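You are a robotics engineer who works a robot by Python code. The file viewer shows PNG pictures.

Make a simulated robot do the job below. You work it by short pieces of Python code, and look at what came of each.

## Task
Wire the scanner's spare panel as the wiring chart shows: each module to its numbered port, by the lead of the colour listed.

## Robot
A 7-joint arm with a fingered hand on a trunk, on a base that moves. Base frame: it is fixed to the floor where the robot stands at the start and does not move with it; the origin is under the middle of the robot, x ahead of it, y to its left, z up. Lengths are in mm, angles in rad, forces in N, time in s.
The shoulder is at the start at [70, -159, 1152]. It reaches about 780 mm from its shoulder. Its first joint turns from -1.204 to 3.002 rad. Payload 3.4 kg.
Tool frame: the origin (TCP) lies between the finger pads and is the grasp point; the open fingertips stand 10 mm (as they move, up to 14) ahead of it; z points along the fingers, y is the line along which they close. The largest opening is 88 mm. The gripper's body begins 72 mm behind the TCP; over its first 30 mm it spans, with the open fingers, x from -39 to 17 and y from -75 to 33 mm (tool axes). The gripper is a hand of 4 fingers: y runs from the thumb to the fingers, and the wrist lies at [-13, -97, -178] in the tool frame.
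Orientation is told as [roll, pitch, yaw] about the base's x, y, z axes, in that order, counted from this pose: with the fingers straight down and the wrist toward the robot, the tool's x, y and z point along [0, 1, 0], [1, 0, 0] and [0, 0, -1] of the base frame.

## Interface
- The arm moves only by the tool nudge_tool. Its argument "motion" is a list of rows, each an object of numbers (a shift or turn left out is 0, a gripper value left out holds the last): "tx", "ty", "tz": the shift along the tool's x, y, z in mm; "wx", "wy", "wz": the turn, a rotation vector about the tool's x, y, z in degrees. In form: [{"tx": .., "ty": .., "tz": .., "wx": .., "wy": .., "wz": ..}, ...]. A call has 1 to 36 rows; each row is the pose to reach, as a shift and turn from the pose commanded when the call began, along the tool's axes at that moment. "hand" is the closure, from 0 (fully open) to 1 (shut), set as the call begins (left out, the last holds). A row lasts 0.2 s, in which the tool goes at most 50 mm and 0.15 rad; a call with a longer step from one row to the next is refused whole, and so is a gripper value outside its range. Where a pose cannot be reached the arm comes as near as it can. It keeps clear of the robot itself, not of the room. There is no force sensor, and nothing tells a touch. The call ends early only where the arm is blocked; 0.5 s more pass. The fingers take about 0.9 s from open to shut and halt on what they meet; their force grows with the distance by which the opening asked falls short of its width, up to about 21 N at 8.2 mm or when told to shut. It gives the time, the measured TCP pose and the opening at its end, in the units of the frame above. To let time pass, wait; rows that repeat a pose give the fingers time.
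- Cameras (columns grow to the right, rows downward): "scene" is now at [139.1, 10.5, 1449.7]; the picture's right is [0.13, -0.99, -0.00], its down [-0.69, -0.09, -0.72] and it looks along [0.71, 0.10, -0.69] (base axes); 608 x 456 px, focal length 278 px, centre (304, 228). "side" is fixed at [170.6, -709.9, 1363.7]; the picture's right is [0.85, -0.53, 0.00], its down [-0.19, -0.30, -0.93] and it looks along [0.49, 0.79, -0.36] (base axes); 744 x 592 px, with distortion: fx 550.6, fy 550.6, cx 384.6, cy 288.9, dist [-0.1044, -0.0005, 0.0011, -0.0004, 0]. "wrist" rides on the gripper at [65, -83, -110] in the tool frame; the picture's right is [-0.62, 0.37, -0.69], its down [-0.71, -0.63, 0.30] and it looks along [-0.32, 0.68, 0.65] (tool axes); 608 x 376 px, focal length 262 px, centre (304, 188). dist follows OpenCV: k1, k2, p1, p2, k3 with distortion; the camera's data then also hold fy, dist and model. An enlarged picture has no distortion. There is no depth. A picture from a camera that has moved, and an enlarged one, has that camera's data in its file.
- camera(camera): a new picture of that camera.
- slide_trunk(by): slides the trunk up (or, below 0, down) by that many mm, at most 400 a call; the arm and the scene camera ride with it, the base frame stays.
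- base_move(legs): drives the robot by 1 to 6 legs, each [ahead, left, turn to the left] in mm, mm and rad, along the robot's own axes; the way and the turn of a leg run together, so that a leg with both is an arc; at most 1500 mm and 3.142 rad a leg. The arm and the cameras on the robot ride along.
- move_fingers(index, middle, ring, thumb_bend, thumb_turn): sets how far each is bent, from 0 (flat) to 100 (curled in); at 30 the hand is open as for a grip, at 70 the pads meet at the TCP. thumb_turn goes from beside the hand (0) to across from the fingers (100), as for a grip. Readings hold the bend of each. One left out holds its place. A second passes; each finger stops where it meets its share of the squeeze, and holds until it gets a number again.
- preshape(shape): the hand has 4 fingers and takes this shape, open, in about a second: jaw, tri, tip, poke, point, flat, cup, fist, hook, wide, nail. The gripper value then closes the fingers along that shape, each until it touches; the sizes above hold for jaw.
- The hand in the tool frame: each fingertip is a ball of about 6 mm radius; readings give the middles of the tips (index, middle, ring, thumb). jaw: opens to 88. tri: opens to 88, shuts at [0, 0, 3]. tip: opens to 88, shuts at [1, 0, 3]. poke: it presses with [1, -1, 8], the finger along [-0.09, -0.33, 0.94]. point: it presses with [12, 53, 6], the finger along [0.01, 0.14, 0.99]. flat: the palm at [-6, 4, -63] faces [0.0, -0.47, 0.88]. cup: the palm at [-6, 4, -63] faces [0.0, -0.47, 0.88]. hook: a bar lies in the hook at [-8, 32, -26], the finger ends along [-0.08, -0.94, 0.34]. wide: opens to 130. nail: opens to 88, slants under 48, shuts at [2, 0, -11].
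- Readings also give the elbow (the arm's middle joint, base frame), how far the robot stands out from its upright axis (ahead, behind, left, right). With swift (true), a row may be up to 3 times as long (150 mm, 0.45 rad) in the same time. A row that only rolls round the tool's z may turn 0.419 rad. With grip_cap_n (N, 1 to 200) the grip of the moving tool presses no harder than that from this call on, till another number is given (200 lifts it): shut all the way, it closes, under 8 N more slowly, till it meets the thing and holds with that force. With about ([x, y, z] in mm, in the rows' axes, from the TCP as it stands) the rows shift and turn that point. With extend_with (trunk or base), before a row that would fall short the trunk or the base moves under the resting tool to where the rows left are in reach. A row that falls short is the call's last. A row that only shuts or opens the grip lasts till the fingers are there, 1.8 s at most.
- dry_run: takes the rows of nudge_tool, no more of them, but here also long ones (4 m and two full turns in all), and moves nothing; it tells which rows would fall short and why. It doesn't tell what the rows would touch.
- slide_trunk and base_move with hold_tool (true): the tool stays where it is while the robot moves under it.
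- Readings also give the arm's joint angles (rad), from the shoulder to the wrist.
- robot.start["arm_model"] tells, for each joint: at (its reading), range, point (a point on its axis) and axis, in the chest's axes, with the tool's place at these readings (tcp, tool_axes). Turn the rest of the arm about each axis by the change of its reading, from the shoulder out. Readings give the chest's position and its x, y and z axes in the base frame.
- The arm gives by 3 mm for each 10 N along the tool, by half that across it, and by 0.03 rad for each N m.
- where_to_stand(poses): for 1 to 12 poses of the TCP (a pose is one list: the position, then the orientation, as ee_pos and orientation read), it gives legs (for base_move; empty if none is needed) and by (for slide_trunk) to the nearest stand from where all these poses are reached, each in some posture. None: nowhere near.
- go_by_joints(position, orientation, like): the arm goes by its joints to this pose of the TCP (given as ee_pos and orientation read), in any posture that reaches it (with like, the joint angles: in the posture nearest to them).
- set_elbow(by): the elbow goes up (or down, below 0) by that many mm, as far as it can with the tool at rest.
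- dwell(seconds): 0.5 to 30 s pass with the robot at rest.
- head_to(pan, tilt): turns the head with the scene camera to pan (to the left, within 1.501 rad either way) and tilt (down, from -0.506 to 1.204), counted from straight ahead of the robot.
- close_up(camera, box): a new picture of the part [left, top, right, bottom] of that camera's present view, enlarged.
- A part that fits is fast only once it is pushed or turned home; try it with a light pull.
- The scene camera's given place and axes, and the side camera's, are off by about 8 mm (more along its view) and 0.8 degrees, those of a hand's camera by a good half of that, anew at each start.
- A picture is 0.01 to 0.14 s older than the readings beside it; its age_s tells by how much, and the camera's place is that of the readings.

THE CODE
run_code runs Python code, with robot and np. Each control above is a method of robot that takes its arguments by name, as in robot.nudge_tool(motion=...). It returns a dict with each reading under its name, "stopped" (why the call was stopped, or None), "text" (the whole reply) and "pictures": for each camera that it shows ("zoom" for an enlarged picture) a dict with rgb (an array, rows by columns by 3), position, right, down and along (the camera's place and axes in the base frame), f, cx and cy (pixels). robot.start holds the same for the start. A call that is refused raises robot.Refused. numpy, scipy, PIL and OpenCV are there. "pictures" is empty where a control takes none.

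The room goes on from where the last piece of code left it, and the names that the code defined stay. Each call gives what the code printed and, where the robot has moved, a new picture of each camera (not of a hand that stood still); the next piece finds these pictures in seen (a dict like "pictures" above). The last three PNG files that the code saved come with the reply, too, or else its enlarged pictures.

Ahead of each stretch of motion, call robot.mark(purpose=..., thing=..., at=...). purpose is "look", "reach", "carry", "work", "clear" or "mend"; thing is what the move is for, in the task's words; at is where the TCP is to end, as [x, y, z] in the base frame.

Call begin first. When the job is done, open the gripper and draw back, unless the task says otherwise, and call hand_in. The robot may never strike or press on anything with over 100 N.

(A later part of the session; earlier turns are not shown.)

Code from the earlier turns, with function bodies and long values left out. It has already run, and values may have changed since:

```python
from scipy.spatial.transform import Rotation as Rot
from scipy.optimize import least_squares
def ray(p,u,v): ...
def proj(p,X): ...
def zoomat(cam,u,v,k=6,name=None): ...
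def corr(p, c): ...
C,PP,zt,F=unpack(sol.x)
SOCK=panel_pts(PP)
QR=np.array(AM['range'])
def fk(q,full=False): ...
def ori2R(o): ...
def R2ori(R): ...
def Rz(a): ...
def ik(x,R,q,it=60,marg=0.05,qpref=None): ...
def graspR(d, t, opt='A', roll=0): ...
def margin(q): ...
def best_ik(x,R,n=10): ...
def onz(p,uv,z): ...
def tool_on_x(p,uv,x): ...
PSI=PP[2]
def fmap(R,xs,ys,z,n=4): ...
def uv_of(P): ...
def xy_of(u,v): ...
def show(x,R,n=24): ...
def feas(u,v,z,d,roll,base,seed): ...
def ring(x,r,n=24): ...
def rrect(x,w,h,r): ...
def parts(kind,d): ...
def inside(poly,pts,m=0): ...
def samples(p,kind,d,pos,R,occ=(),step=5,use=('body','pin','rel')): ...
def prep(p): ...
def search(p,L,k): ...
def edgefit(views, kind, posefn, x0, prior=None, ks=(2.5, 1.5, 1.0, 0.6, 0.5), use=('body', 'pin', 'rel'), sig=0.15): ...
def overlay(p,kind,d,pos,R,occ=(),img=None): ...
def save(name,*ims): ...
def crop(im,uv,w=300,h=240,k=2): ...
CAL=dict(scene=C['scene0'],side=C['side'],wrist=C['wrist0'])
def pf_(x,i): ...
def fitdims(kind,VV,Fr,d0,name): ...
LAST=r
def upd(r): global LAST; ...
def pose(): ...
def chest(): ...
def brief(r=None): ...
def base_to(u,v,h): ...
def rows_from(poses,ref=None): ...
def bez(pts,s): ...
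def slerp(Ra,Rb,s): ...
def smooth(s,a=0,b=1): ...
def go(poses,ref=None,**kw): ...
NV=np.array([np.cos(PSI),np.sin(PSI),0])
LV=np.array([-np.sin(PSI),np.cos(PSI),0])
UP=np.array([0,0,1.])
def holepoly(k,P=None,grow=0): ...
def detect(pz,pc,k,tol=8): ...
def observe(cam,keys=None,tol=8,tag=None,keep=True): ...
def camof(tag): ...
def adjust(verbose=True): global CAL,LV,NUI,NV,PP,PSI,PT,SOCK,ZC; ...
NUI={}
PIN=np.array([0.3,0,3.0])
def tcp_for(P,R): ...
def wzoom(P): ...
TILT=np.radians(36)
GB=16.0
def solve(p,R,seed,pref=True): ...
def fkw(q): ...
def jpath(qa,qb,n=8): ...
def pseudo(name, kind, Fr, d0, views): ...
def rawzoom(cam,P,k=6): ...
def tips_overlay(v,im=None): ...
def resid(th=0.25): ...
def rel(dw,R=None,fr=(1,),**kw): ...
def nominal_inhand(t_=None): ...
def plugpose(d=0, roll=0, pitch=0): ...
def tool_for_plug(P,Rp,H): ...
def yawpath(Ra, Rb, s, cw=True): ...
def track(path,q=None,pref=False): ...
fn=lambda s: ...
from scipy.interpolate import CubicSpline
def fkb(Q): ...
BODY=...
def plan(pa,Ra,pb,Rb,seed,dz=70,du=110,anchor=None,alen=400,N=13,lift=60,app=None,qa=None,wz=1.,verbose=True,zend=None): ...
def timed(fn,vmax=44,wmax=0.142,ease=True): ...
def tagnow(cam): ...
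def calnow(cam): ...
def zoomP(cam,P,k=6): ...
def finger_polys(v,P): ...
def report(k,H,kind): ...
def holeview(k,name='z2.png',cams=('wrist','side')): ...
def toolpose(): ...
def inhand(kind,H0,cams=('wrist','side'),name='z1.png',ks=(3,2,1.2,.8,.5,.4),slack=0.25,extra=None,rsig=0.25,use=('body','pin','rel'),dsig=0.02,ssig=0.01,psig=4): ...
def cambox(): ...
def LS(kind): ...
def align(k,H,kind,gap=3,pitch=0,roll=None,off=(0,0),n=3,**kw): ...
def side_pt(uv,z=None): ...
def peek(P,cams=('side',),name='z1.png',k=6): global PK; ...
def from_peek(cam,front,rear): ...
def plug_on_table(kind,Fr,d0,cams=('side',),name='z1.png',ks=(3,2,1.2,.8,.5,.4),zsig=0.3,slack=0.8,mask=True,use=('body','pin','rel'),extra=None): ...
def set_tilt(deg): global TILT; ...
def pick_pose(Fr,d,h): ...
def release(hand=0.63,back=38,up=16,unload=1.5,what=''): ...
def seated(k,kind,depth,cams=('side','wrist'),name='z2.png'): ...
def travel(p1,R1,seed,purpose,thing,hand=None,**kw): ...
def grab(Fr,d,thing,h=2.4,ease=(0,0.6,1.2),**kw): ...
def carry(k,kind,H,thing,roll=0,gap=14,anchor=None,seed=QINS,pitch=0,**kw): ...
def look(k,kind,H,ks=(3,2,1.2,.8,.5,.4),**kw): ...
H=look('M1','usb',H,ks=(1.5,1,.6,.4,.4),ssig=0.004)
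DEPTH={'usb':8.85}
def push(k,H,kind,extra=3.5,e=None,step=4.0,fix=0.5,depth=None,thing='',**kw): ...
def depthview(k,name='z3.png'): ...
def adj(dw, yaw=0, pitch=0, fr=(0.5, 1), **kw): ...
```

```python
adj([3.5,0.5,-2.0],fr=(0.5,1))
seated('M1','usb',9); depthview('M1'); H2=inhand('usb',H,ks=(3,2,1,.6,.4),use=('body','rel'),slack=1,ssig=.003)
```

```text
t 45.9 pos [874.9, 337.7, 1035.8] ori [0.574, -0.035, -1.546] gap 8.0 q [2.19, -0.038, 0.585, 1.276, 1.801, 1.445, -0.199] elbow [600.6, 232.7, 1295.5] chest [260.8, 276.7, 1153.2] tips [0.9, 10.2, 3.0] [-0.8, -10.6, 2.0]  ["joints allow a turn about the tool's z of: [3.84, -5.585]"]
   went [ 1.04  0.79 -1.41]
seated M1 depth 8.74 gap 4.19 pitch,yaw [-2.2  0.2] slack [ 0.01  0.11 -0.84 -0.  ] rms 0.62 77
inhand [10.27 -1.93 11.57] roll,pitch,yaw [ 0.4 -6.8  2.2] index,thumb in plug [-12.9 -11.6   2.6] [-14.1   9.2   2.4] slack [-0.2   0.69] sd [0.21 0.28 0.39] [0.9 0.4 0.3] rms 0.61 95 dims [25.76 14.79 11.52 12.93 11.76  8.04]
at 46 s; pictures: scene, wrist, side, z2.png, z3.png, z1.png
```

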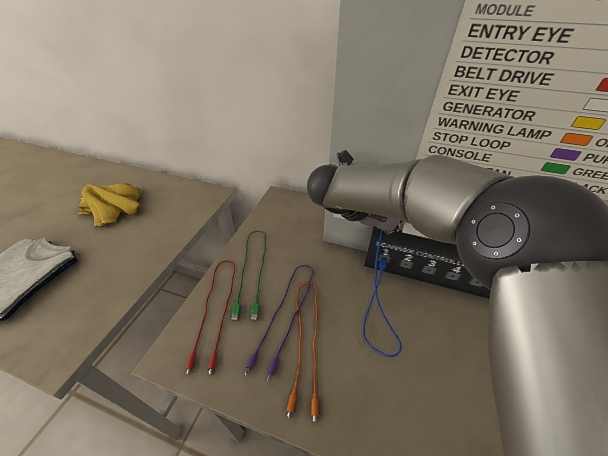

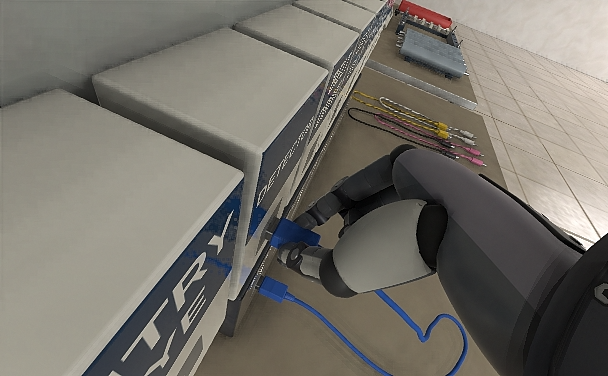

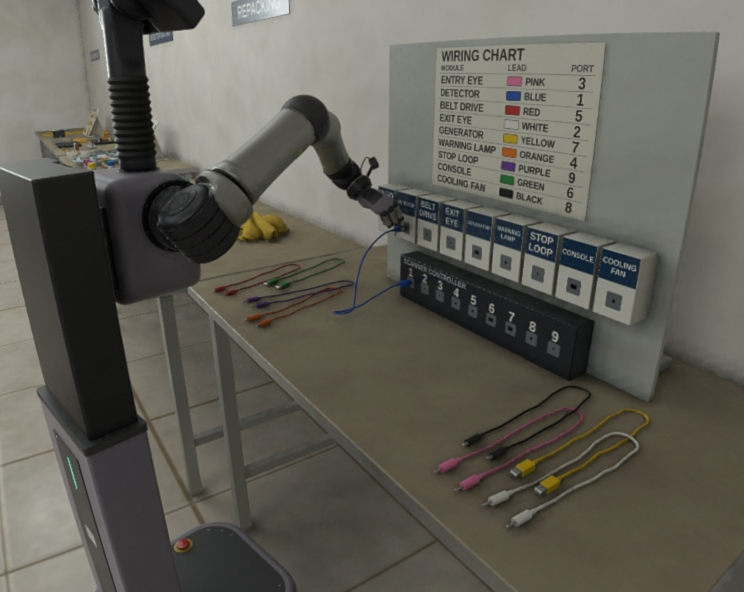

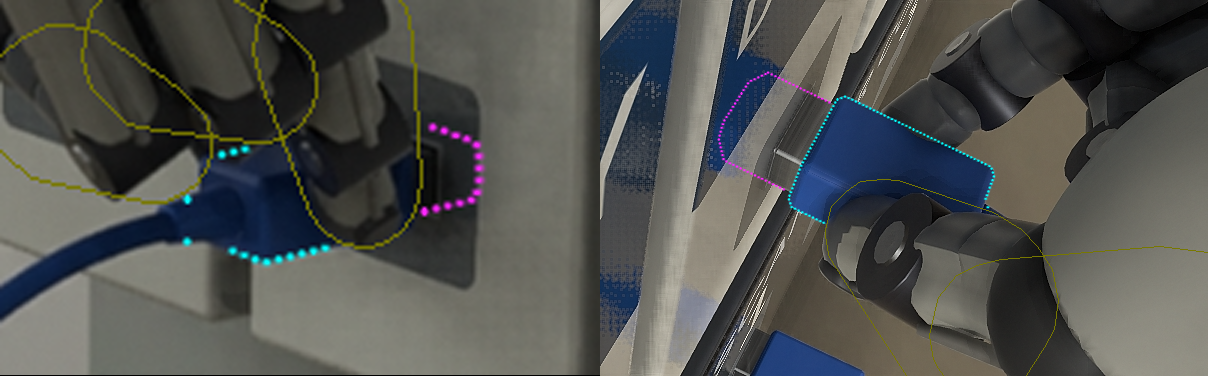

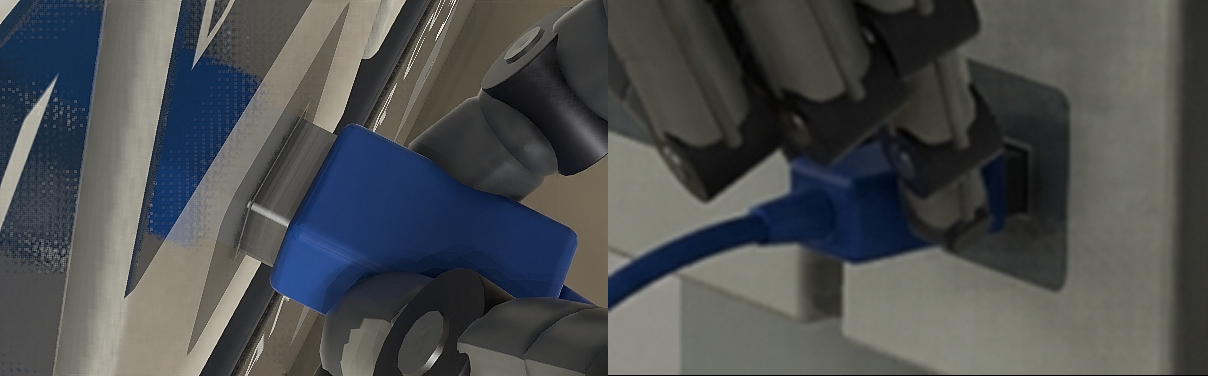

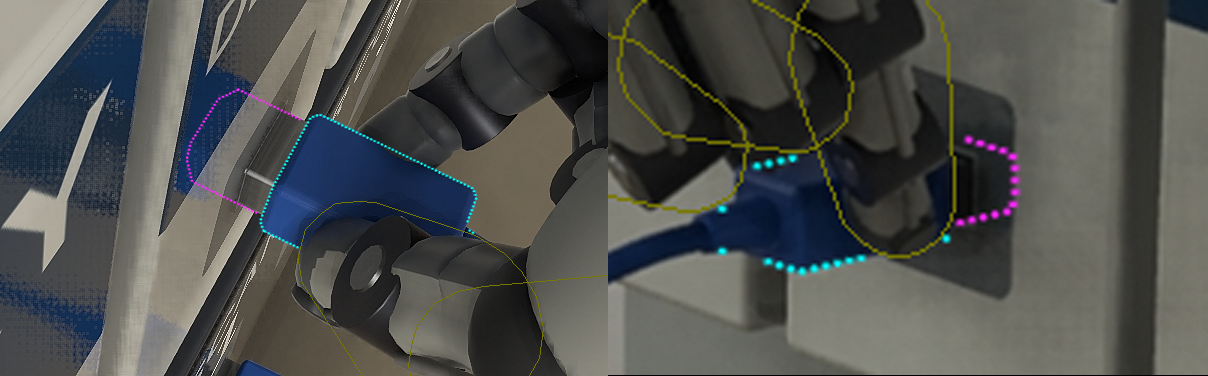

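```python
adj([4.0,0,0],fr=(0.5,1))
seated('M1','usb',9.5); depthview('M1'); H2=inhand('usb',H2,ks=(3,2,1,.6,.4),use=('body','rel'),slack=1,ssig=.003)
```

```text
t 46.8 pos [880.7, 337.6, 1035.4] ori [0.577, -0.034, -1.546] gap 8.0 q [2.18, -0.042, 0.583, 1.253, 1.799, 1.447, -0.211] elbow [599.8, 232.0, 1291.7] chest [260.7, 276.5, 1153.2] tips [0.9, 10.2, 3.0] [-0.8, -10.6, 2.0]  ["joints allow a turn about the tool's z of: [3.84, -5.585]"]
   went [ 4.02 -0.27 -0.  ]
seated M1 depth 13.15 gap -0.22 pitch,yaw [-1.   0.6] slack [-0.01 -0.03 -0.31  0.16] rms 0.67 83
inhand [11.66 -2.62 11.48] roll,pitch,yaw [-4.3 -5.8  2.1] index,thumb in plug [-14.1 -12.3   0.5] [-15.3   8.5   2. ] slack [-0.04  1.68] sd [0.24 0.33 0.48] [0.9 0.4 0.3] rms 0.72 93 dims [25.79 14.81 11.54 12.94 11.78  8.06]
at 47 s; pictures: scene, wrist, side, z2.png, z3.png, z1.png
```

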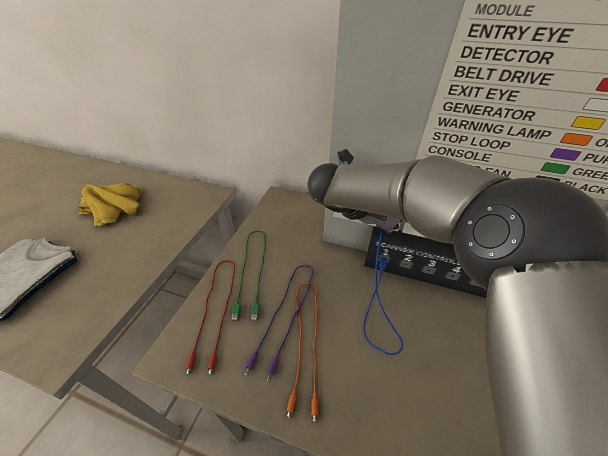

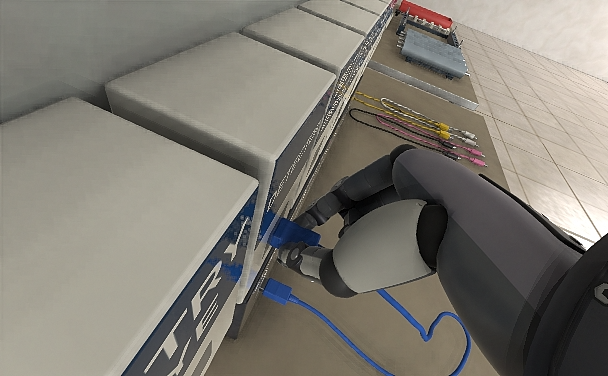

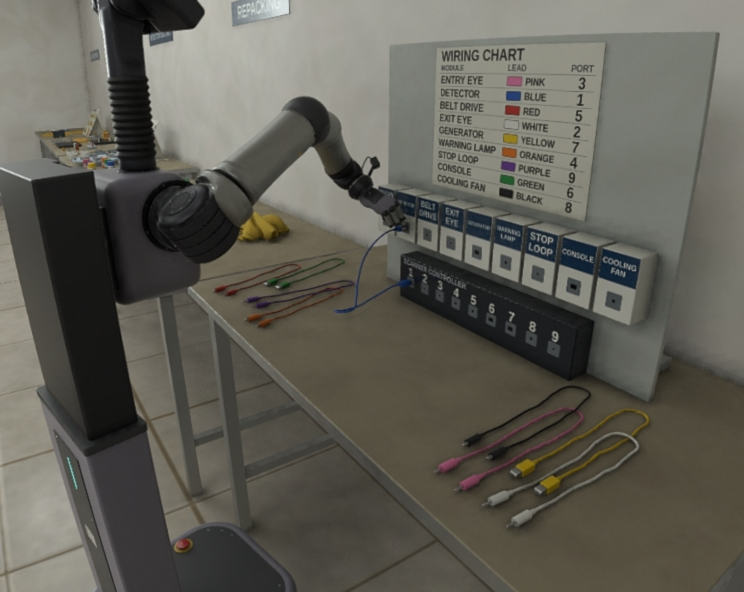

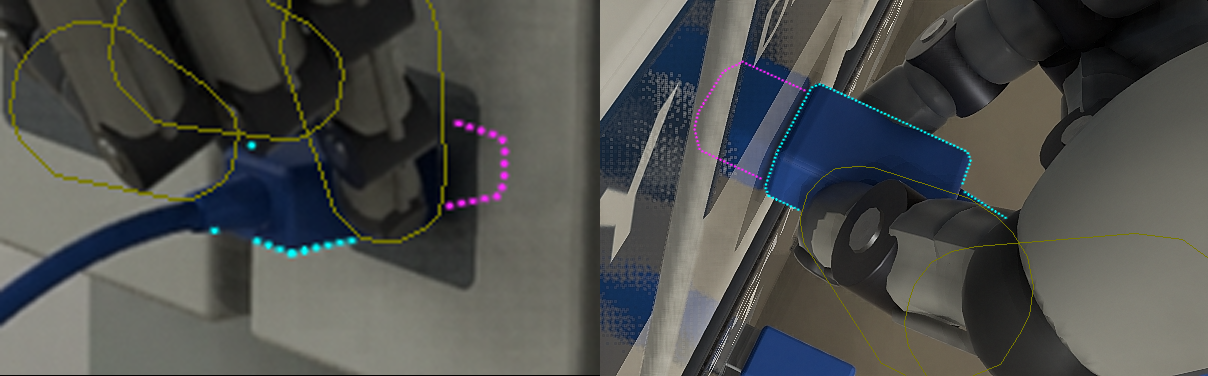

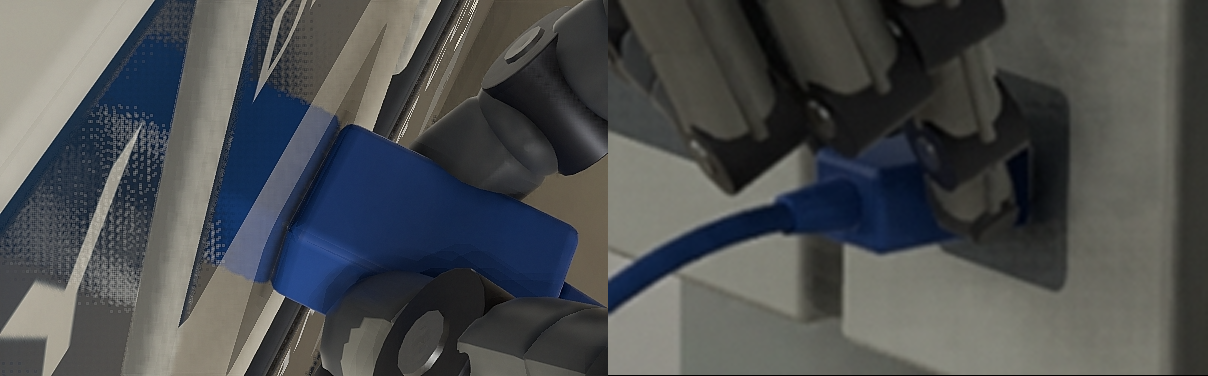

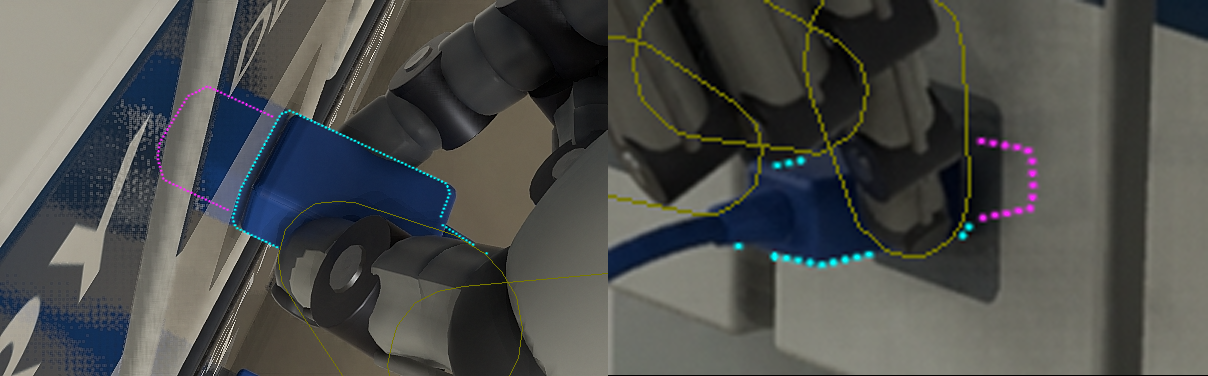

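```python
DEPTH['usb']=13.0
robot.mark(purpose='work',thing='blue lead in the DETECTOR module, light pull',at=(toolpose()[0]-NV*3).tolist())
adj([-11,0,1.5],fr=(0.45,0.8,1))
seated('M1','usb',13); depthview('M1')
```

```text
t 47.8 pos [876.8, 337.4, 1035.2] ori [0.579, -0.035, -1.543] gap 8.4 q [2.203, -0.035, 0.588, 1.3, 1.796, 1.443, -0.185] elbow [598.2, 228.1, 1296.7] chest [264.6, 277.4, 1152.8] tips [0.4, 9.8, 2.7] [3.2, -11.6, 1.6]  ["joints allow a turn about the tool's z of: [3.84, -5.585]"]
   went [-2.13  0.82 -0.62]
seated M1 depth 12.56 gap 0.37 pitch,yaw [-1.  -2.4] slack [-0.01  0.05 -1.71 -0.07] rms 0.59 83
at 48 s; pictures: scene, wrist, side, z2.png, z3.png
```

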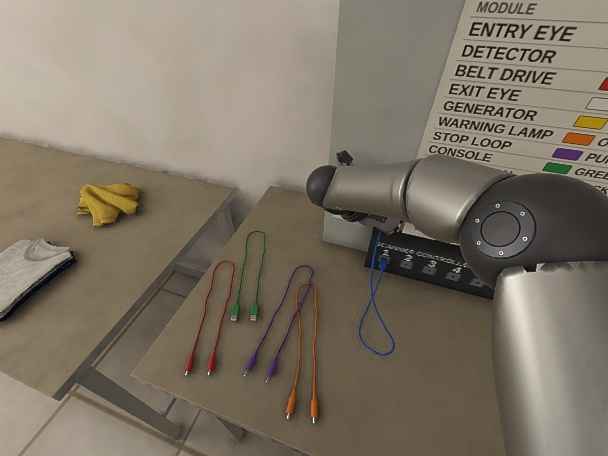

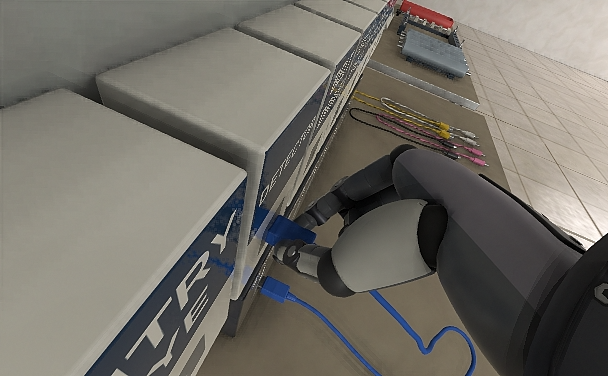

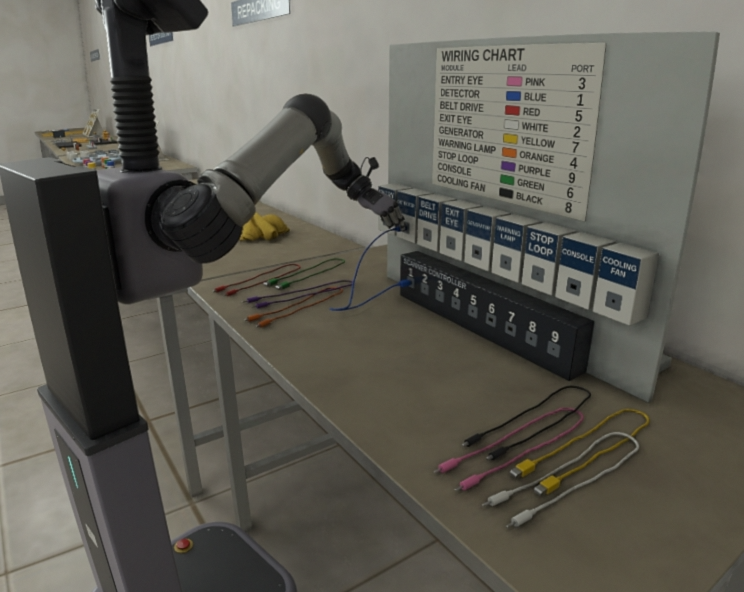

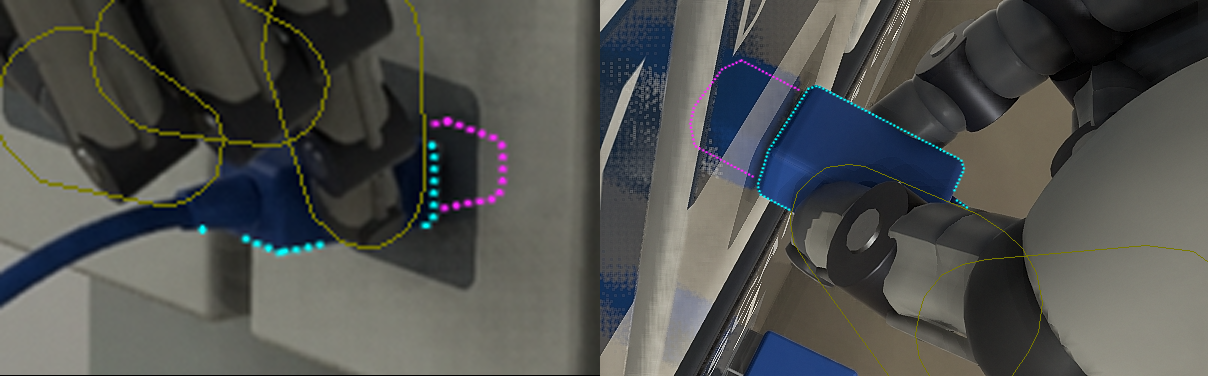

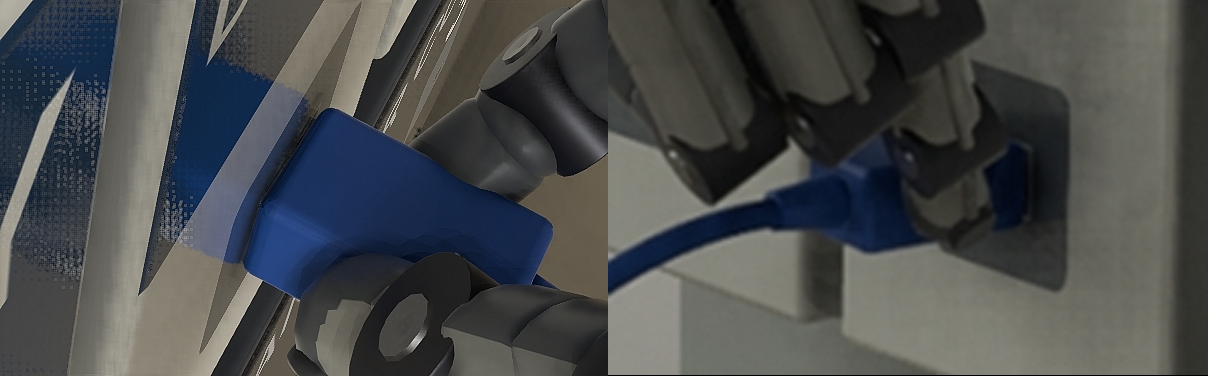

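```python
release(what='blue lead, plugged into the DETECTOR module',back=36,up=30,unload=2.5)
seated('M1','usb',13)
peek(SOCK['P1']-NV*120+UP*40,('side',),name='z1.png',k=3)
```

```text
t 49.7 pos [840.0, 336.6, 1065.3] ori [0.579, -0.032, -1.543] gap 32.6 q [2.353, -0.021, 0.616, 1.468, 1.859, 1.47, -0.14] elbow [572.9, 220.5, 1331.3] chest [265.1, 278.5, 1150.3] tips [0.1, 21.9, 3.9] [-0.9, -23.6, 1.0]  ["joints allow a turn about the tool's z of: [4.014, -5.76]"]
   err [-1.13  1.63  0.8 ] [ 0.21  0.12 -0.05]
seated M1 depth 12.44 gap 0.49 pitch,yaw [-0.4 -2.3] slack [ 0.02 -0.06  0.25  0.72] rms 0.86 159
at 50 s; pictures: scene, wrist, side, z2.png, z1.png
```

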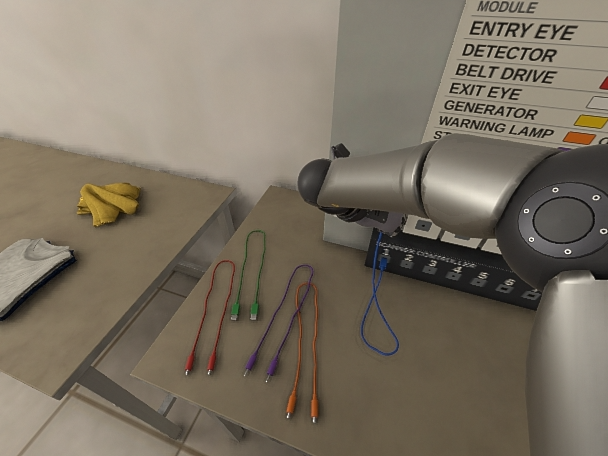

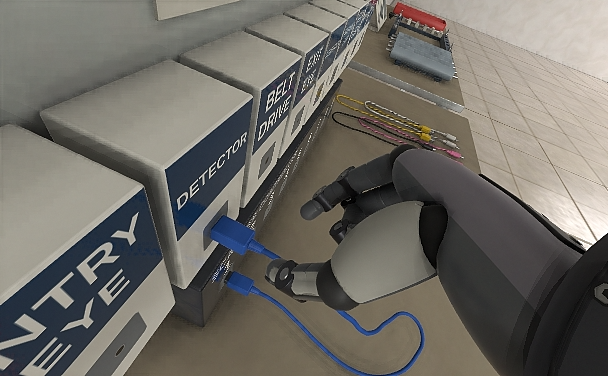

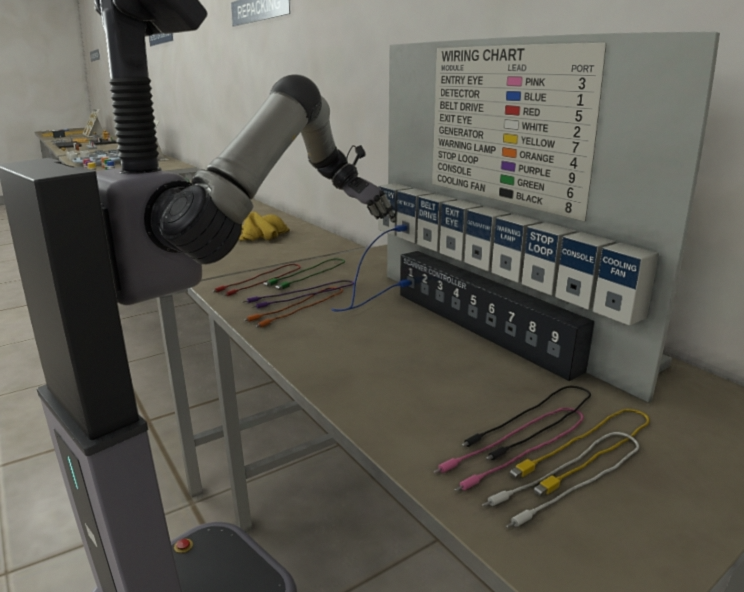

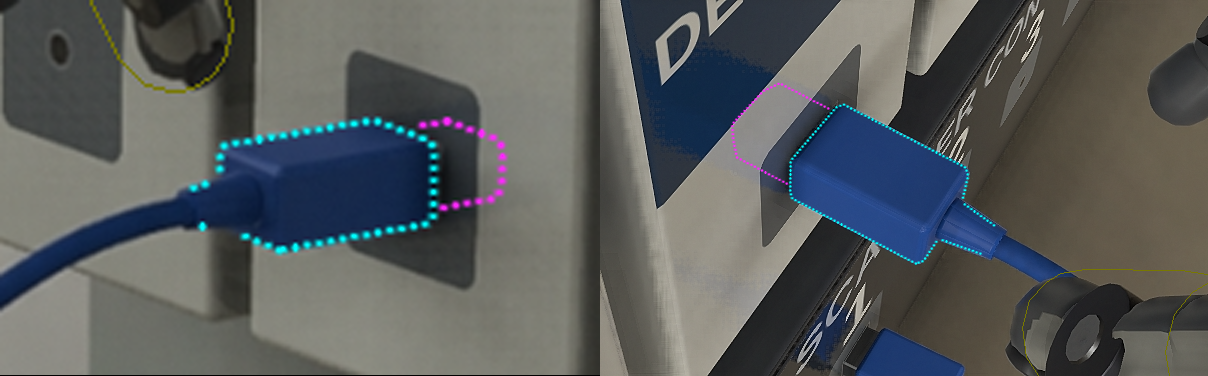

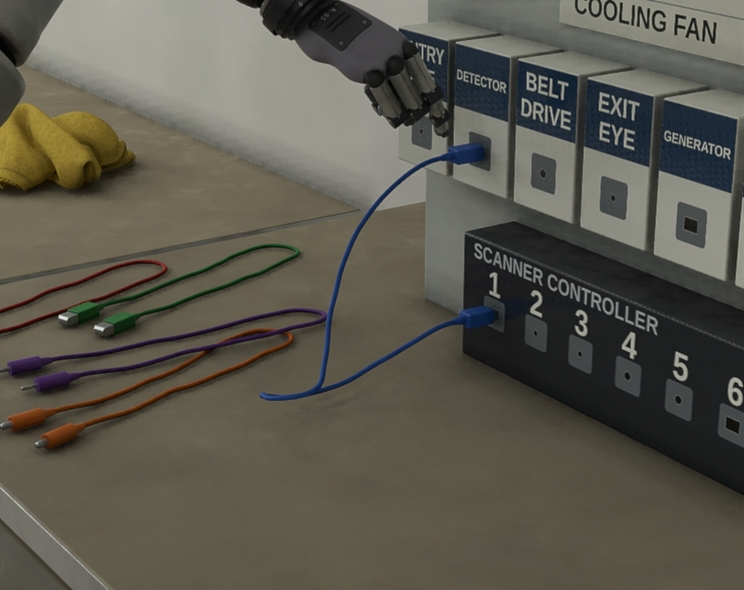

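```python
def on_v(p,uv,v):
    o,d=ray(p,*uv); s=(v-(o-np.r_[PP[:2],0])@LV)/(d@LV); X=o+d*s; return np.r_[uv_of(X),X[2]]
for uv in ((440,157),(410,172),(385,193),(345,260),(330,330),(320,388)): print(on_v(PK['side'],uv,235).round())
sc1=corr(seen['scene'],CAL['scene'])
for uv in ((398,346),(388,354),(365,342),(362,325)): print(uv_of(onz(sc1,uv,860)).round())
def W(u,v,z): return np.r_[xy_of(u,v),z]
def densify(P,step=12):
    P=np.array(P,float); out=[P[0]]
    for a_,b_ in zip(P,P[1:]):
        n=int(np.ceil(np.linalg.norm(b_-a_)/step)); out+=[a_+(b_-a_)*i/n for i in range(1,n+1)]
    return np.array(out)
def vof(k): return uv_of(SOCK[k])[1]
def strand(k,vend):
    v=vof(k); z=SOCK[k][2]
    if k[0]=='M': pts=[(0,0,z),(-38,0,z),(-70,.08,z-12),(-98,.25,z-38),(-125,.55,z-90),(-150,.85,z-145),(-175,1,858)]
    else: pts=[(0,0,z),(-38,0,z),(-90,.3,z-17),(-150,1,858)]
    return densify([W(u,v+f*(vend-v),z_) for u,f,z_ in pts])
OBST={'M1':strand('M1',200),'P1':strand('P1',240)}
HAND=np.array([[0,17,3,7],[0,-17,3,8],[2,26,-22,9],[0,-27,-20,10],[2,28,-50,9],[2,-35,-50,13],[5,-38,-75,17],[-24,20,-31,9],[-24,-3,-33,9],[-9,22,-28,9],[-9,-2,-30,9],[-26,22,-55,9],[-10,24,-55,9],
 [-25,15,-78,15],[3,15,-78,15],[-12,-12,-92,26],[-12,-38,-108,32],[-13,-62,-130,45],[-13,-97,-178,48],[69,-92,-119,19],[45,-85,-128,10],[25,-78,-135,10]],float)
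def obst_clear(x,R,skip=()):
    O=[v for k,v in OBST.items() if k not in skip]
    X=x[:,None]+np.einsum('nij,kj->nki',R,HAND[:,:3])
    if not O: return np.full(X.shape[:2],999.)
    from scipy.spatial import cKDTree
    return cKDTree(np.concatenate(O)).query(X.reshape(-1,3))[0].reshape(X.shape[:2])-HAND[:,3]-3
def plan(pa,Ra,pb,Rb,seed,dz=70,du=70,anchor=None,alen=400,N=13,qa=None,wz=1.,verbose=True,dc=35,skip=(),via=None):
    from scipy.spatial import cKDTree
    qa=np.array(LAST['joint angles']) if qa is None else qa
    qa,_=solve(pa,Ra,qa,False); qb,e=solve(pb,Rb,seed)
    if e>2e-3: print('END OUT OF REACH',e)
    S=np.linspace(0,1,N); S2=np.linspace(0,1,41); B=CubicSpline(S,np.eye(N),bc_type='natural')(S2)
    O=[v for k,v in OBST.items() if k not in skip]; tree=cKDTree(np.concatenate(O)) if O else None
    def clear(x,R):
        X=x[:,None]+np.einsum('nij,kj->nki',R,BODY[:,:3]); Y=x[:,None]+np.einsum('nij,kj->nki',R,HAND[:,:3])
        c=tree.query(Y.reshape(-1,3))[0].reshape(Y.shape[:2])-HAND[:,3]-3 if tree else np.full(Y.shape[:2],999.)
        return X[...,2]-BODY[:,3]-(ZC-6),-((X-np.r_[PP[:2],0])@NV)-BODY[:,3],c
    za,ua,ca=clear(pa[None],Ra[None]); zb,ub,cb=clear(pb[None],Rb[None])
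    def rs(v):
        Q=B@np.r_[qa[None],v.reshape(-1,7)]; x,R,P=fkb(Q); z,u,c=clear(x,R)
        da=np.linalg.norm((x-pa)[:,:2],axis=1)[:,None]; db=np.linalg.norm((x-pb)[:,:2],axis=1)[:,None]
        Da=np.linalg.norm(x-pa,axis=1)[:,None]; Db=np.linalg.norm(x-pb,axis=1)[:,None]
        ra=np.linalg.norm(Q-Q[0],axis=1)[:,None]; rb=np.linalg.norm(Q-Q[-1],axis=1)[:,None]
        zmin=np.minimum(dz,np.minimum(za-1+da*(2.5 if za.min()<30 else .35)+ra*(60 if za.min()<30 else 0),zb-1+db*(2.5 if zb.min()<30 else .35)+rb*(60 if zb.min()<30 else 0)))
        la=np.linalg.norm((x-pa)@np.c_[LV,UP],axis=1)[:,None]; lb=np.linalg.norm((x-pb)@np.c_[LV,UP],axis=1)[:,None]
        umin=np.minimum(du,np.minimum(ua-1+la*1.2+ra*40,ub-1+lb*1.2+rb*40))
        cmin=np.minimum(dc,np.minimum(ca-1+Da*.3,cb-1+Db*.3))
        w=Rot.from_matrix(R[1:]@R[:-1].transpose(0,2,1)).as_rotvec()
        r=[np.diff(Q,axis=0).ravel()*3,np.diff(Q,2,axis=0).ravel()*25,np.diff(x,axis=0).ravel()*.022,np.diff(x,2,axis=0).ravel()*.12,w.ravel()*5,
           np.maximum(zmin-z,0).ravel()*.15,np.maximum(umin-u,0).ravel()*.15,np.maximum(cmin-c,0).ravel()*.1,np.maximum(0.3-np.minimum(Q-QR[:,0],QR[:,1]-Q),0).ravel()*4,
           (x[-1]-pb)*2,Rot.from_matrix(R[-1]@Rb.T).as_rotvec()*300,np.maximum(x[:,2]-max(pa[2],pb[2],ZC+dz)-45,0)*.02*wz,(Q[-1]-qb)*.5]
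        if anchor is not None: r.append(np.maximum(np.linalg.norm(x-anchor,axis=1)-np.maximum(alen,np.linalg.norm(pa-anchor)+2-da[:,0]*.5),0)*.3)
        if via is not None:
            for s_,P_,w_ in via: r.append((x[int(s_*40)]-P_)*w_)
        return np.concatenate(r)
    v0=(qa+(qb-qa)*S[1:,None]).ravel(); s=least_squares(rs,v0,max_nfev=50,x_scale=1.0)
    cs=CubicSpline(S,np.r_[qa[None],s.x.reshape(-1,7)],bc_type='natural')
    S3=np.linspace(0,1,201); x,R,P=fkb(cs(S3))
    ea=Rot.from_matrix(Ra@R[0].T).as_rotvec(); eb=Rot.from_matrix(Rb@R[-1].T).as_rotvec(); xa,xb=pa-x[0],pb-x[-1]
    def fn(s_):
        x,R,_=fkb(cs([s_])); return x[0]+xa*(1-s_)+xb*s_,Rot.from_rotvec(ea*(1-s_)+eb*s_).as_matrix()@R[0]
    path=timed(fn); z,u,c=clear(np.array([p for p,_ in path]),np.array([R for _,R in path])); plan.clear=(z.min(1),u.min(1),c.min(1)); plan.cost=s.cost
    if verbose:
        print('rows',len(path),'cost %.1f'%s.cost,'q end',cs(1).round(2),'min margin %.2f'%min(margin(q) for q in cs(S3)),'min clear z %.0f u %.0f lead %.0f'%(z.min(),u.min(),c.min()))
        for i in list(range(0,len(path)-1,max(1,len(path)//7)))+[len(path)-1]:
            p,R=path[i]; print('  ',i,uv_of(p).round(),p[2].round(),'dir',(R@nominal_inhand()[1][:,0]).round(2),'clear z %.0f u %.0f lead %.0f'%(z[i].min(),u[i].min(),c[i].min()),'' if anchor is None else 'cable %.0f'%np.linalg.norm(p-anchor))
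    plan.q=cs(S3); return path
set_tilt(40)
Rm=Rz(PSI)@graspR(0,TILT,'B',np.pi/2); Gm=SOCK['P1']-NV*(4.15+17); pm=tcp_for(Gm,Rm); pre=pm-LV*30-NV*10
print(obst_clear(np.array([pm,pre]),np.array([Rm,Rm])).round())
p0,R0=toolpose(); path=plan(p0,R0,pre,Rm,[1.7,0.6,0.8,1.5,2.4,0.8,-0.6],via=[(.45,W(-130,130,1040),.03)]); print(plan.q[::40].round(2))
print(robot.dry_run(motion=rows_from(path+[(pm,Rm)],(p0,R0)))['text'])
```

```text
[ -43.  235. 1034.]
[ -72.  235. 1026.]
[ -96.  235. 1013.]
[-133.  235.  965.]
[-148.  235.  911.]
[-158.  235.  864.]
[-193.  155.]
[-216.  173.]
[-207.  222.]
[-171.  235.]
[[  7.   6.  21.  19.  38.  41.  59.   7.   6.  15.   9.  22.  32.  35.  50.  47.  47.  50.  93. 138. 131. 118.]
 [ 24.  23.  44.  42.  66.  68.  86.  34.  36.  41.  40.  52.  62.  63.  81.  69.  73.  79. 123. 163. 158. 146.]]
rows 20 cost 30.3 q end [ 2.07  0.04 -0.28  1.78  2.05 -0.94  0.47] min margin 0.15 min clear z 13 u -7 lead 22
   0 [-65. 240.] 1064.0 dir [ 0.99  0.05 -0.12] clear z 198 u 25 lead 31 
   2 [-113.  211.] 1043.0 dir [ 0.98  0.17 -0.1 ] clear z 177 u 72 lead 36 
   4 [-111.  169.] 1007.0 dir [ 0.97  0.26 -0.05] clear z 142 u 71 lead 39 
   6 [-112.  143.] 1003.0 dir [ 0.94  0.34 -0.  ] clear z 135 u 73 lead 66 
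   8 [-131.  131.] 1013.0 dir [ 0.91  0.42 -0.01] clear z 141 u 93 lead 89 
   10 [-168.  134.] 1032.0 dir [ 0.88  0.47 -0.04] clear z 158 u 117 lead 107 
   12 [-196.  155.] 1035.0 dir [ 0.92  0.39 -0.06] clear z 158 u 144 lead 109 
   14 [-148.  171.] 985.0 dir [ 0.97  0.24 -0.08] clear z 105 u 108 lead 48 
   16 [-79. 180.] 936.0 dir [ 0.99  0.15 -0.03] clear z 53 u 39 lead 36 
   18 [-40. 184.] 904.0 dir [ 1.    0.08 -0.  ] clear z 19 u -1 lead 22 
   19 [-33. 184.] 899.0 dir [1.   0.06 0.  ] clear z 13 u -7 lead 23 
[[ 2.36 -0.02  0.62  1.48  1.86  1.47 -0.13]
 [ 2.7   0.05  0.4   2.04  1.89  0.88  0.06]
 [ 2.76 -0.02 -0.1   2.22  1.63 -0.02  0.24]
 [ 2.69 -0.09 -0.48  2.21  1.38 -0.8   0.41]
 [ 2.69 -0.12 -0.58  2.31  1.38 -1.15  0.5 ]
 [ 2.07  0.04 -0.28  1.78  2.05 -0.94  0.47]]
every row is in reach
fingertips at the last pose, as now bent (base frame): [[876.0, 313.0, 877.0], [845.0, 282.0, 903.0], [829.0, 285.0, 906.0], [875.0, 312.0, 922.0]]
at 50 s; pictures: scene, wrist, side
```

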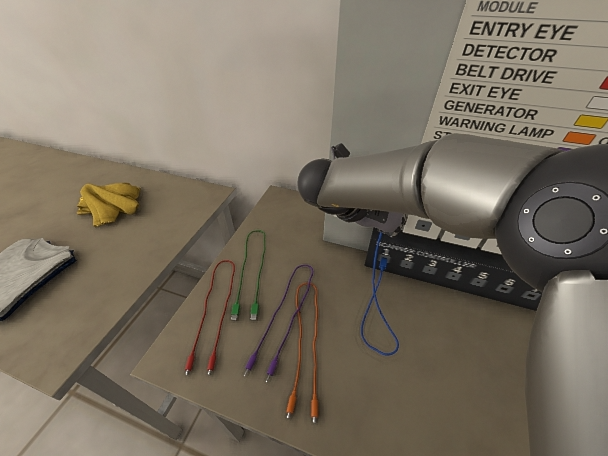

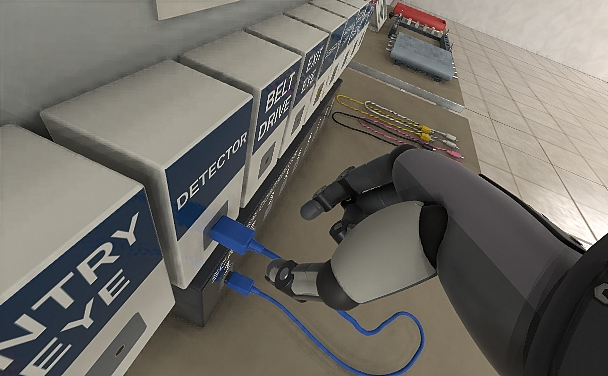

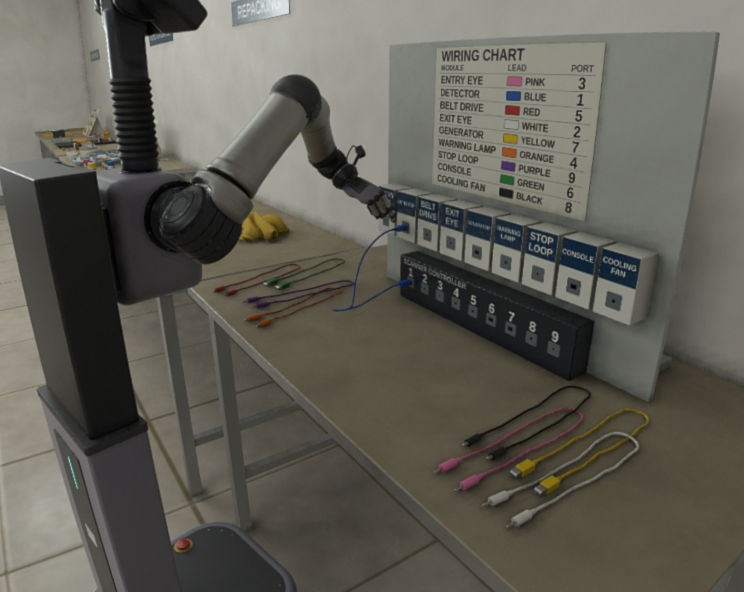

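```python
def strand(k,vend):
    v=vof(k); z=SOCK[k][2]
    if k[0]=='M': pts=[(0,0,z),(-40,0,z),(-72,.05,z-7),(-99,.15,z-24),(-135,.45,z-70),(-158,.8,z-125),(-188,1,858)]
    else: pts=[(0,0,z),(-40,0,z),(-90,.3,z-15),(-165,1,858)]
    return densify([W(u,v+f*(vend-v),z_) for u,f,z_ in pts])
OBST={'M1':strand('M1',160),'P1':strand('P1',235)}
BODY_HELD=BODY.copy(); BODY_FREE=BODY.copy(); BODY_FREE[0]=[0,0,3,9]
BODY=BODY_FREE
path=plan(p0,R0,pre,Rm,[1.7,0.6,0.8,1.5,2.4,0.8,-0.6],du=50,dc=25); print(plan.q[::40].round(2))
print(robot.dry_run(motion=rows_from(path+[(pm,Rm)],(p0,R0)))['text'])
```

```text
rows 19 cost 16.2 q end [ 2.08  0.68  0.23  1.78  1.79 -0.35  0.13] min margin 0.26 min clear z 13 u 17 lead 21
   0 [-59. 241.] 1063.0 dir [ 0.99  0.05 -0.13] clear z 198 u 38 lead 26 
   2 [-74. 233.] 1059.0 dir [ 0.96  0.2  -0.17] clear z 193 u 57 lead 25 
   4 [-79. 222.] 1054.0 dir [ 0.93  0.35 -0.13] clear z 189 u 64 lead 25 
   6 [-82. 213.] 1050.0 dir [ 0.9   0.44 -0.02] clear z 183 u 67 lead 27 
   8 [-87. 207.] 1047.0 dir [0.89 0.45 0.1 ] clear z 173 u 72 lead 27 
   10 [-94. 202.] 1047.0 dir [0.9  0.4  0.19] clear z 165 u 79 lead 26 
   12 [-98. 195.] 1044.0 dir [0.94 0.28 0.21] clear z 154 u 83 lead 28 
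   14 [-74. 190.] 990.0 dir [0.98 0.15 0.1 ] clear z 99 u 59 lead 24 
   16 [-42. 184.] 925.0 dir [1.   0.08 0.02] clear z 37 u 26 lead 21 
   18 [-33. 184.] 899.0 dir [1.   0.06 0.  ] clear z 13 u 17 lead 23 
[[ 2.36 -0.02  0.62  1.48  1.86  1.47 -0.13]
 [ 2.52  0.3   0.61  1.83  1.81  1.11 -0.18]
 [ 2.62  0.62  0.48  2.02  1.7   0.7  -0.21]
 [ 2.68  0.85  0.3   2.13  1.62  0.31 -0.18]
 [ 2.69  0.91  0.11  2.17  1.65 -0.05 -0.05]
 [ 2.08  0.68  0.23  1.78  1.79 -0.35  0.13]]
every row is in reach
fingertips at the last pose, as now bent (base frame): [[876.0, 313.0, 877.0], [845.0, 282.0, 903.0], [829.0, 285.0, 906.0], [875.0, 312.0, 922.0]]
at 50 s; pictures: scene, wrist, side
```

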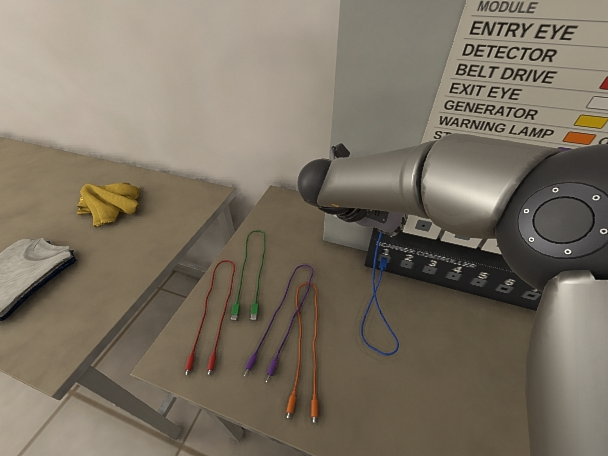

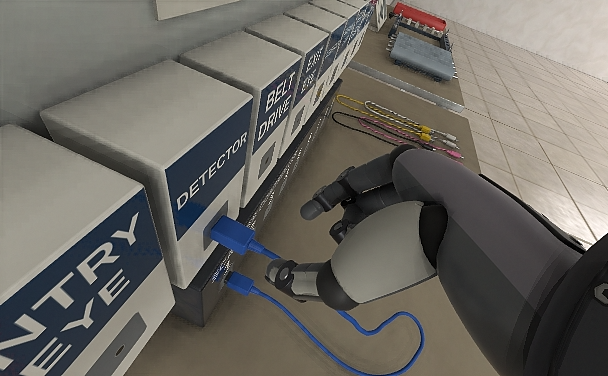

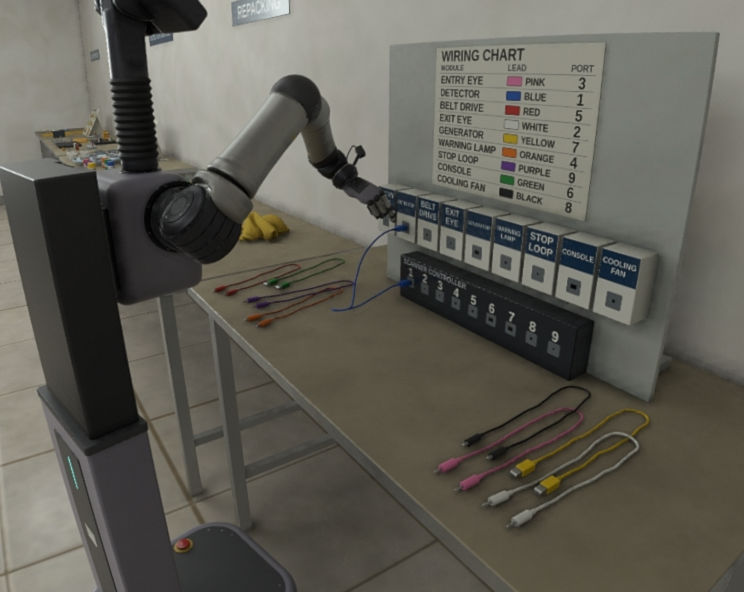

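```python
pre=pm-LV*36-NV*8
if travel(pre,Rm,[2.08,0.68,0.23,1.78,1.79,-0.35,0.13],'mend','blue lead, plug in port 1 not yet home',du=50,dc=33,hand=0.68):
    g=observe('wrist',tol=5); adjust(False); print(NUI.get(tagnow('wrist')))
    seated('P1','usb',8.8,cams=('wrist',))
```

```text
rows 18 cost 19.0 q end [ 2.11  0.57  0.12  1.77  1.79 -0.47  0.22] min margin 0.26 min clear z 13 u 15 lead 27
   0 [-60. 240.] 1065.0 dir [ 0.99  0.05 -0.13] clear z 199 u 40 lead 28 
   2 [-72. 215.] 1068.0 dir [ 0.96  0.23 -0.15] clear z 202 u 56 lead 33 
   4 [-66. 182.] 1041.0 dir [ 0.93  0.36 -0.1 ] clear z 176 u 51 lead 33 
   6 [-65. 176.] 1012.0 dir [ 0.91  0.41 -0.  ] clear z 144 u 50 lead 33 
   8 [-72. 178.] 1010.0 dir [0.92 0.38 0.09] clear z 135 u 56 lead 33 
   10 [-86. 181.] 1022.0 dir [0.94 0.31 0.14] clear z 142 u 71 lead 37 
   12 [-91. 182.] 1021.0 dir [0.97 0.2  0.13] clear z 134 u 76 lead 35 
   14 [-53. 180.] 954.0 dir [0.99 0.11 0.04] clear z 66 u 37 lead 42 
   16 [-34. 178.] 907.0 dir [1.   0.07 0.01] clear z 20 u 18 lead 27 
   17 [-31. 178.] 899.0 dir [ 1.    0.06 -0.  ] clear z 13 u 15 lead 29 
t 54.0 pos [866.9, 273.5, 898.8] ori [-2.182, 1.569, 1.89] gap 27.6 q [1.777, 1.038, 0.791, 1.759, 1.318, 0.037, 0.255] elbow [585.3, -36.9, 1162.5] chest [264.7, 278.2, 1151.6] tips [1.0, 20.3, 3.2] [0.1, -20.4, 3.5]  ["joints allow a turn about the tool's z of: [0.0, 0.0]"]
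   err [ 0.68  0.07 -0.07] [ 0.1   0.03 -0.25]
wrist54.0 saw ['P2', 'P3']
[-0.01   0.075  0.067  0.     0.    -0.   ]
seated P1 depth 7.49 gap 5.44 pitch,yaw [ 0.8 -1.2] slack [-1.35 -0.07] rms 0.80 45
at 54 s; pictures: scene, wrist, side, z2.png
```

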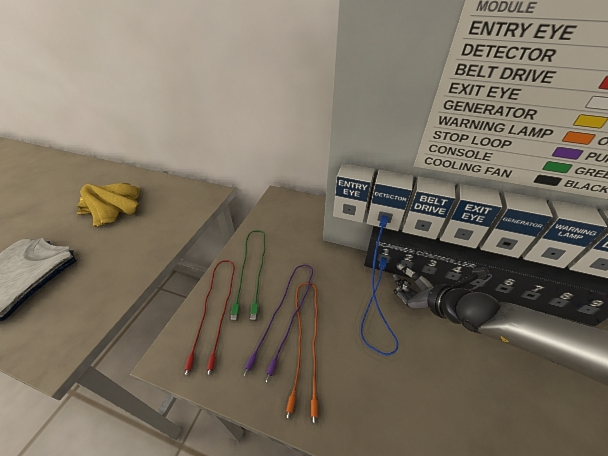

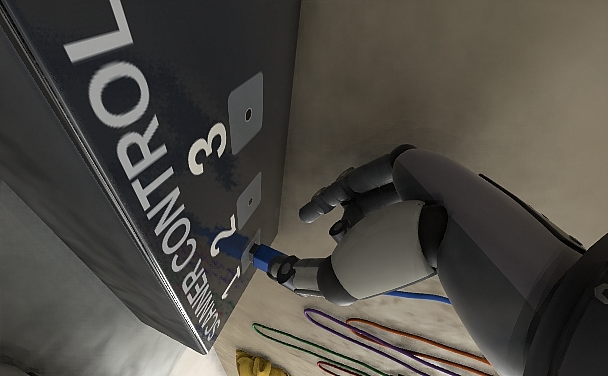

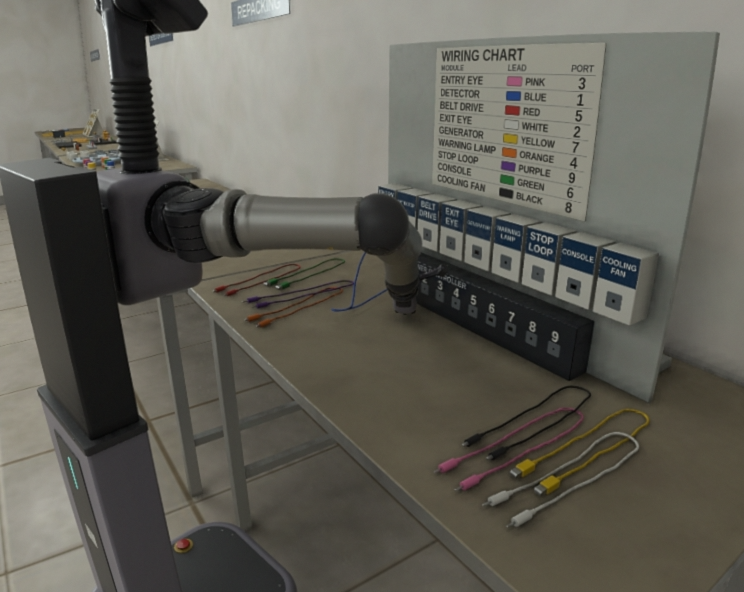

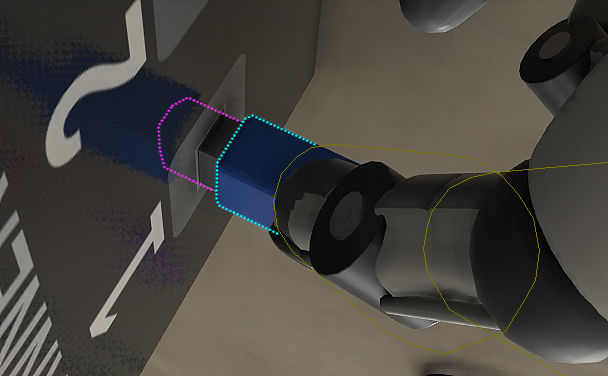

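```python
p0,R0=toolpose(); pm=tcp_for(SOCK['P1']-NV*(4.2+17.5),Rm)
path=[(p0+(pm-p0)*s+NV*4*s*(1-s),slerp(R0,Rm,s)) for s in (.25,.6,.88,1)]
d=robot.dry_run(motion=rows_from(path+[(pm+NV*7,Rm),(pm+NV*15,Rm)],(p0,R0))); print(d['text'])
if 'every row' in d['text']:
    robot.mark(purpose='mend',thing='blue lead, plug in port 1 not yet home',at=pm.tolist())
    go(path,ref=(p0,R0)); print(plugpose().T@(toolpose()[0]-pm))
    v=zoomP('scene',SOCK['P1']-NV*20,6); w=zoomP('wrist',SOCK['P1']-NV*15,4)
    save('z1.png',tips_overlay(w),crop(tips_overlay(v),proj(v,SOCK['P1']-NV*20),300,188,2))
```

```text
every row is in reach
fingertips at the last pose, as now bent (base frame): [[890.0, 315.0, 881.0], [859.0, 285.0, 904.0], [844.0, 288.0, 907.0], [890.0, 315.0, 921.0]]
t 55.2 pos [873.1, 312.1, 900.8] ori [-2.343, 1.569, 1.733] gap 27.6 q [1.564, 1.0, 1.084, 1.728, 1.105, 0.175, 0.421] elbow [595.9, -23.4, 1136.9] chest [264.7, 278.2, 1151.6] tips [1.0, 20.3, 3.2] [0.1, -20.4, 3.5]  ["joints allow a turn about the tool's z of: [0.0, 0.0]"]
   err [1.59 2.38 2.38] [ 0.1   0.02 -0.02]
[1.225 1.577 1.202]
at 55 s; pictures: scene, wrist, side, z1.png
```

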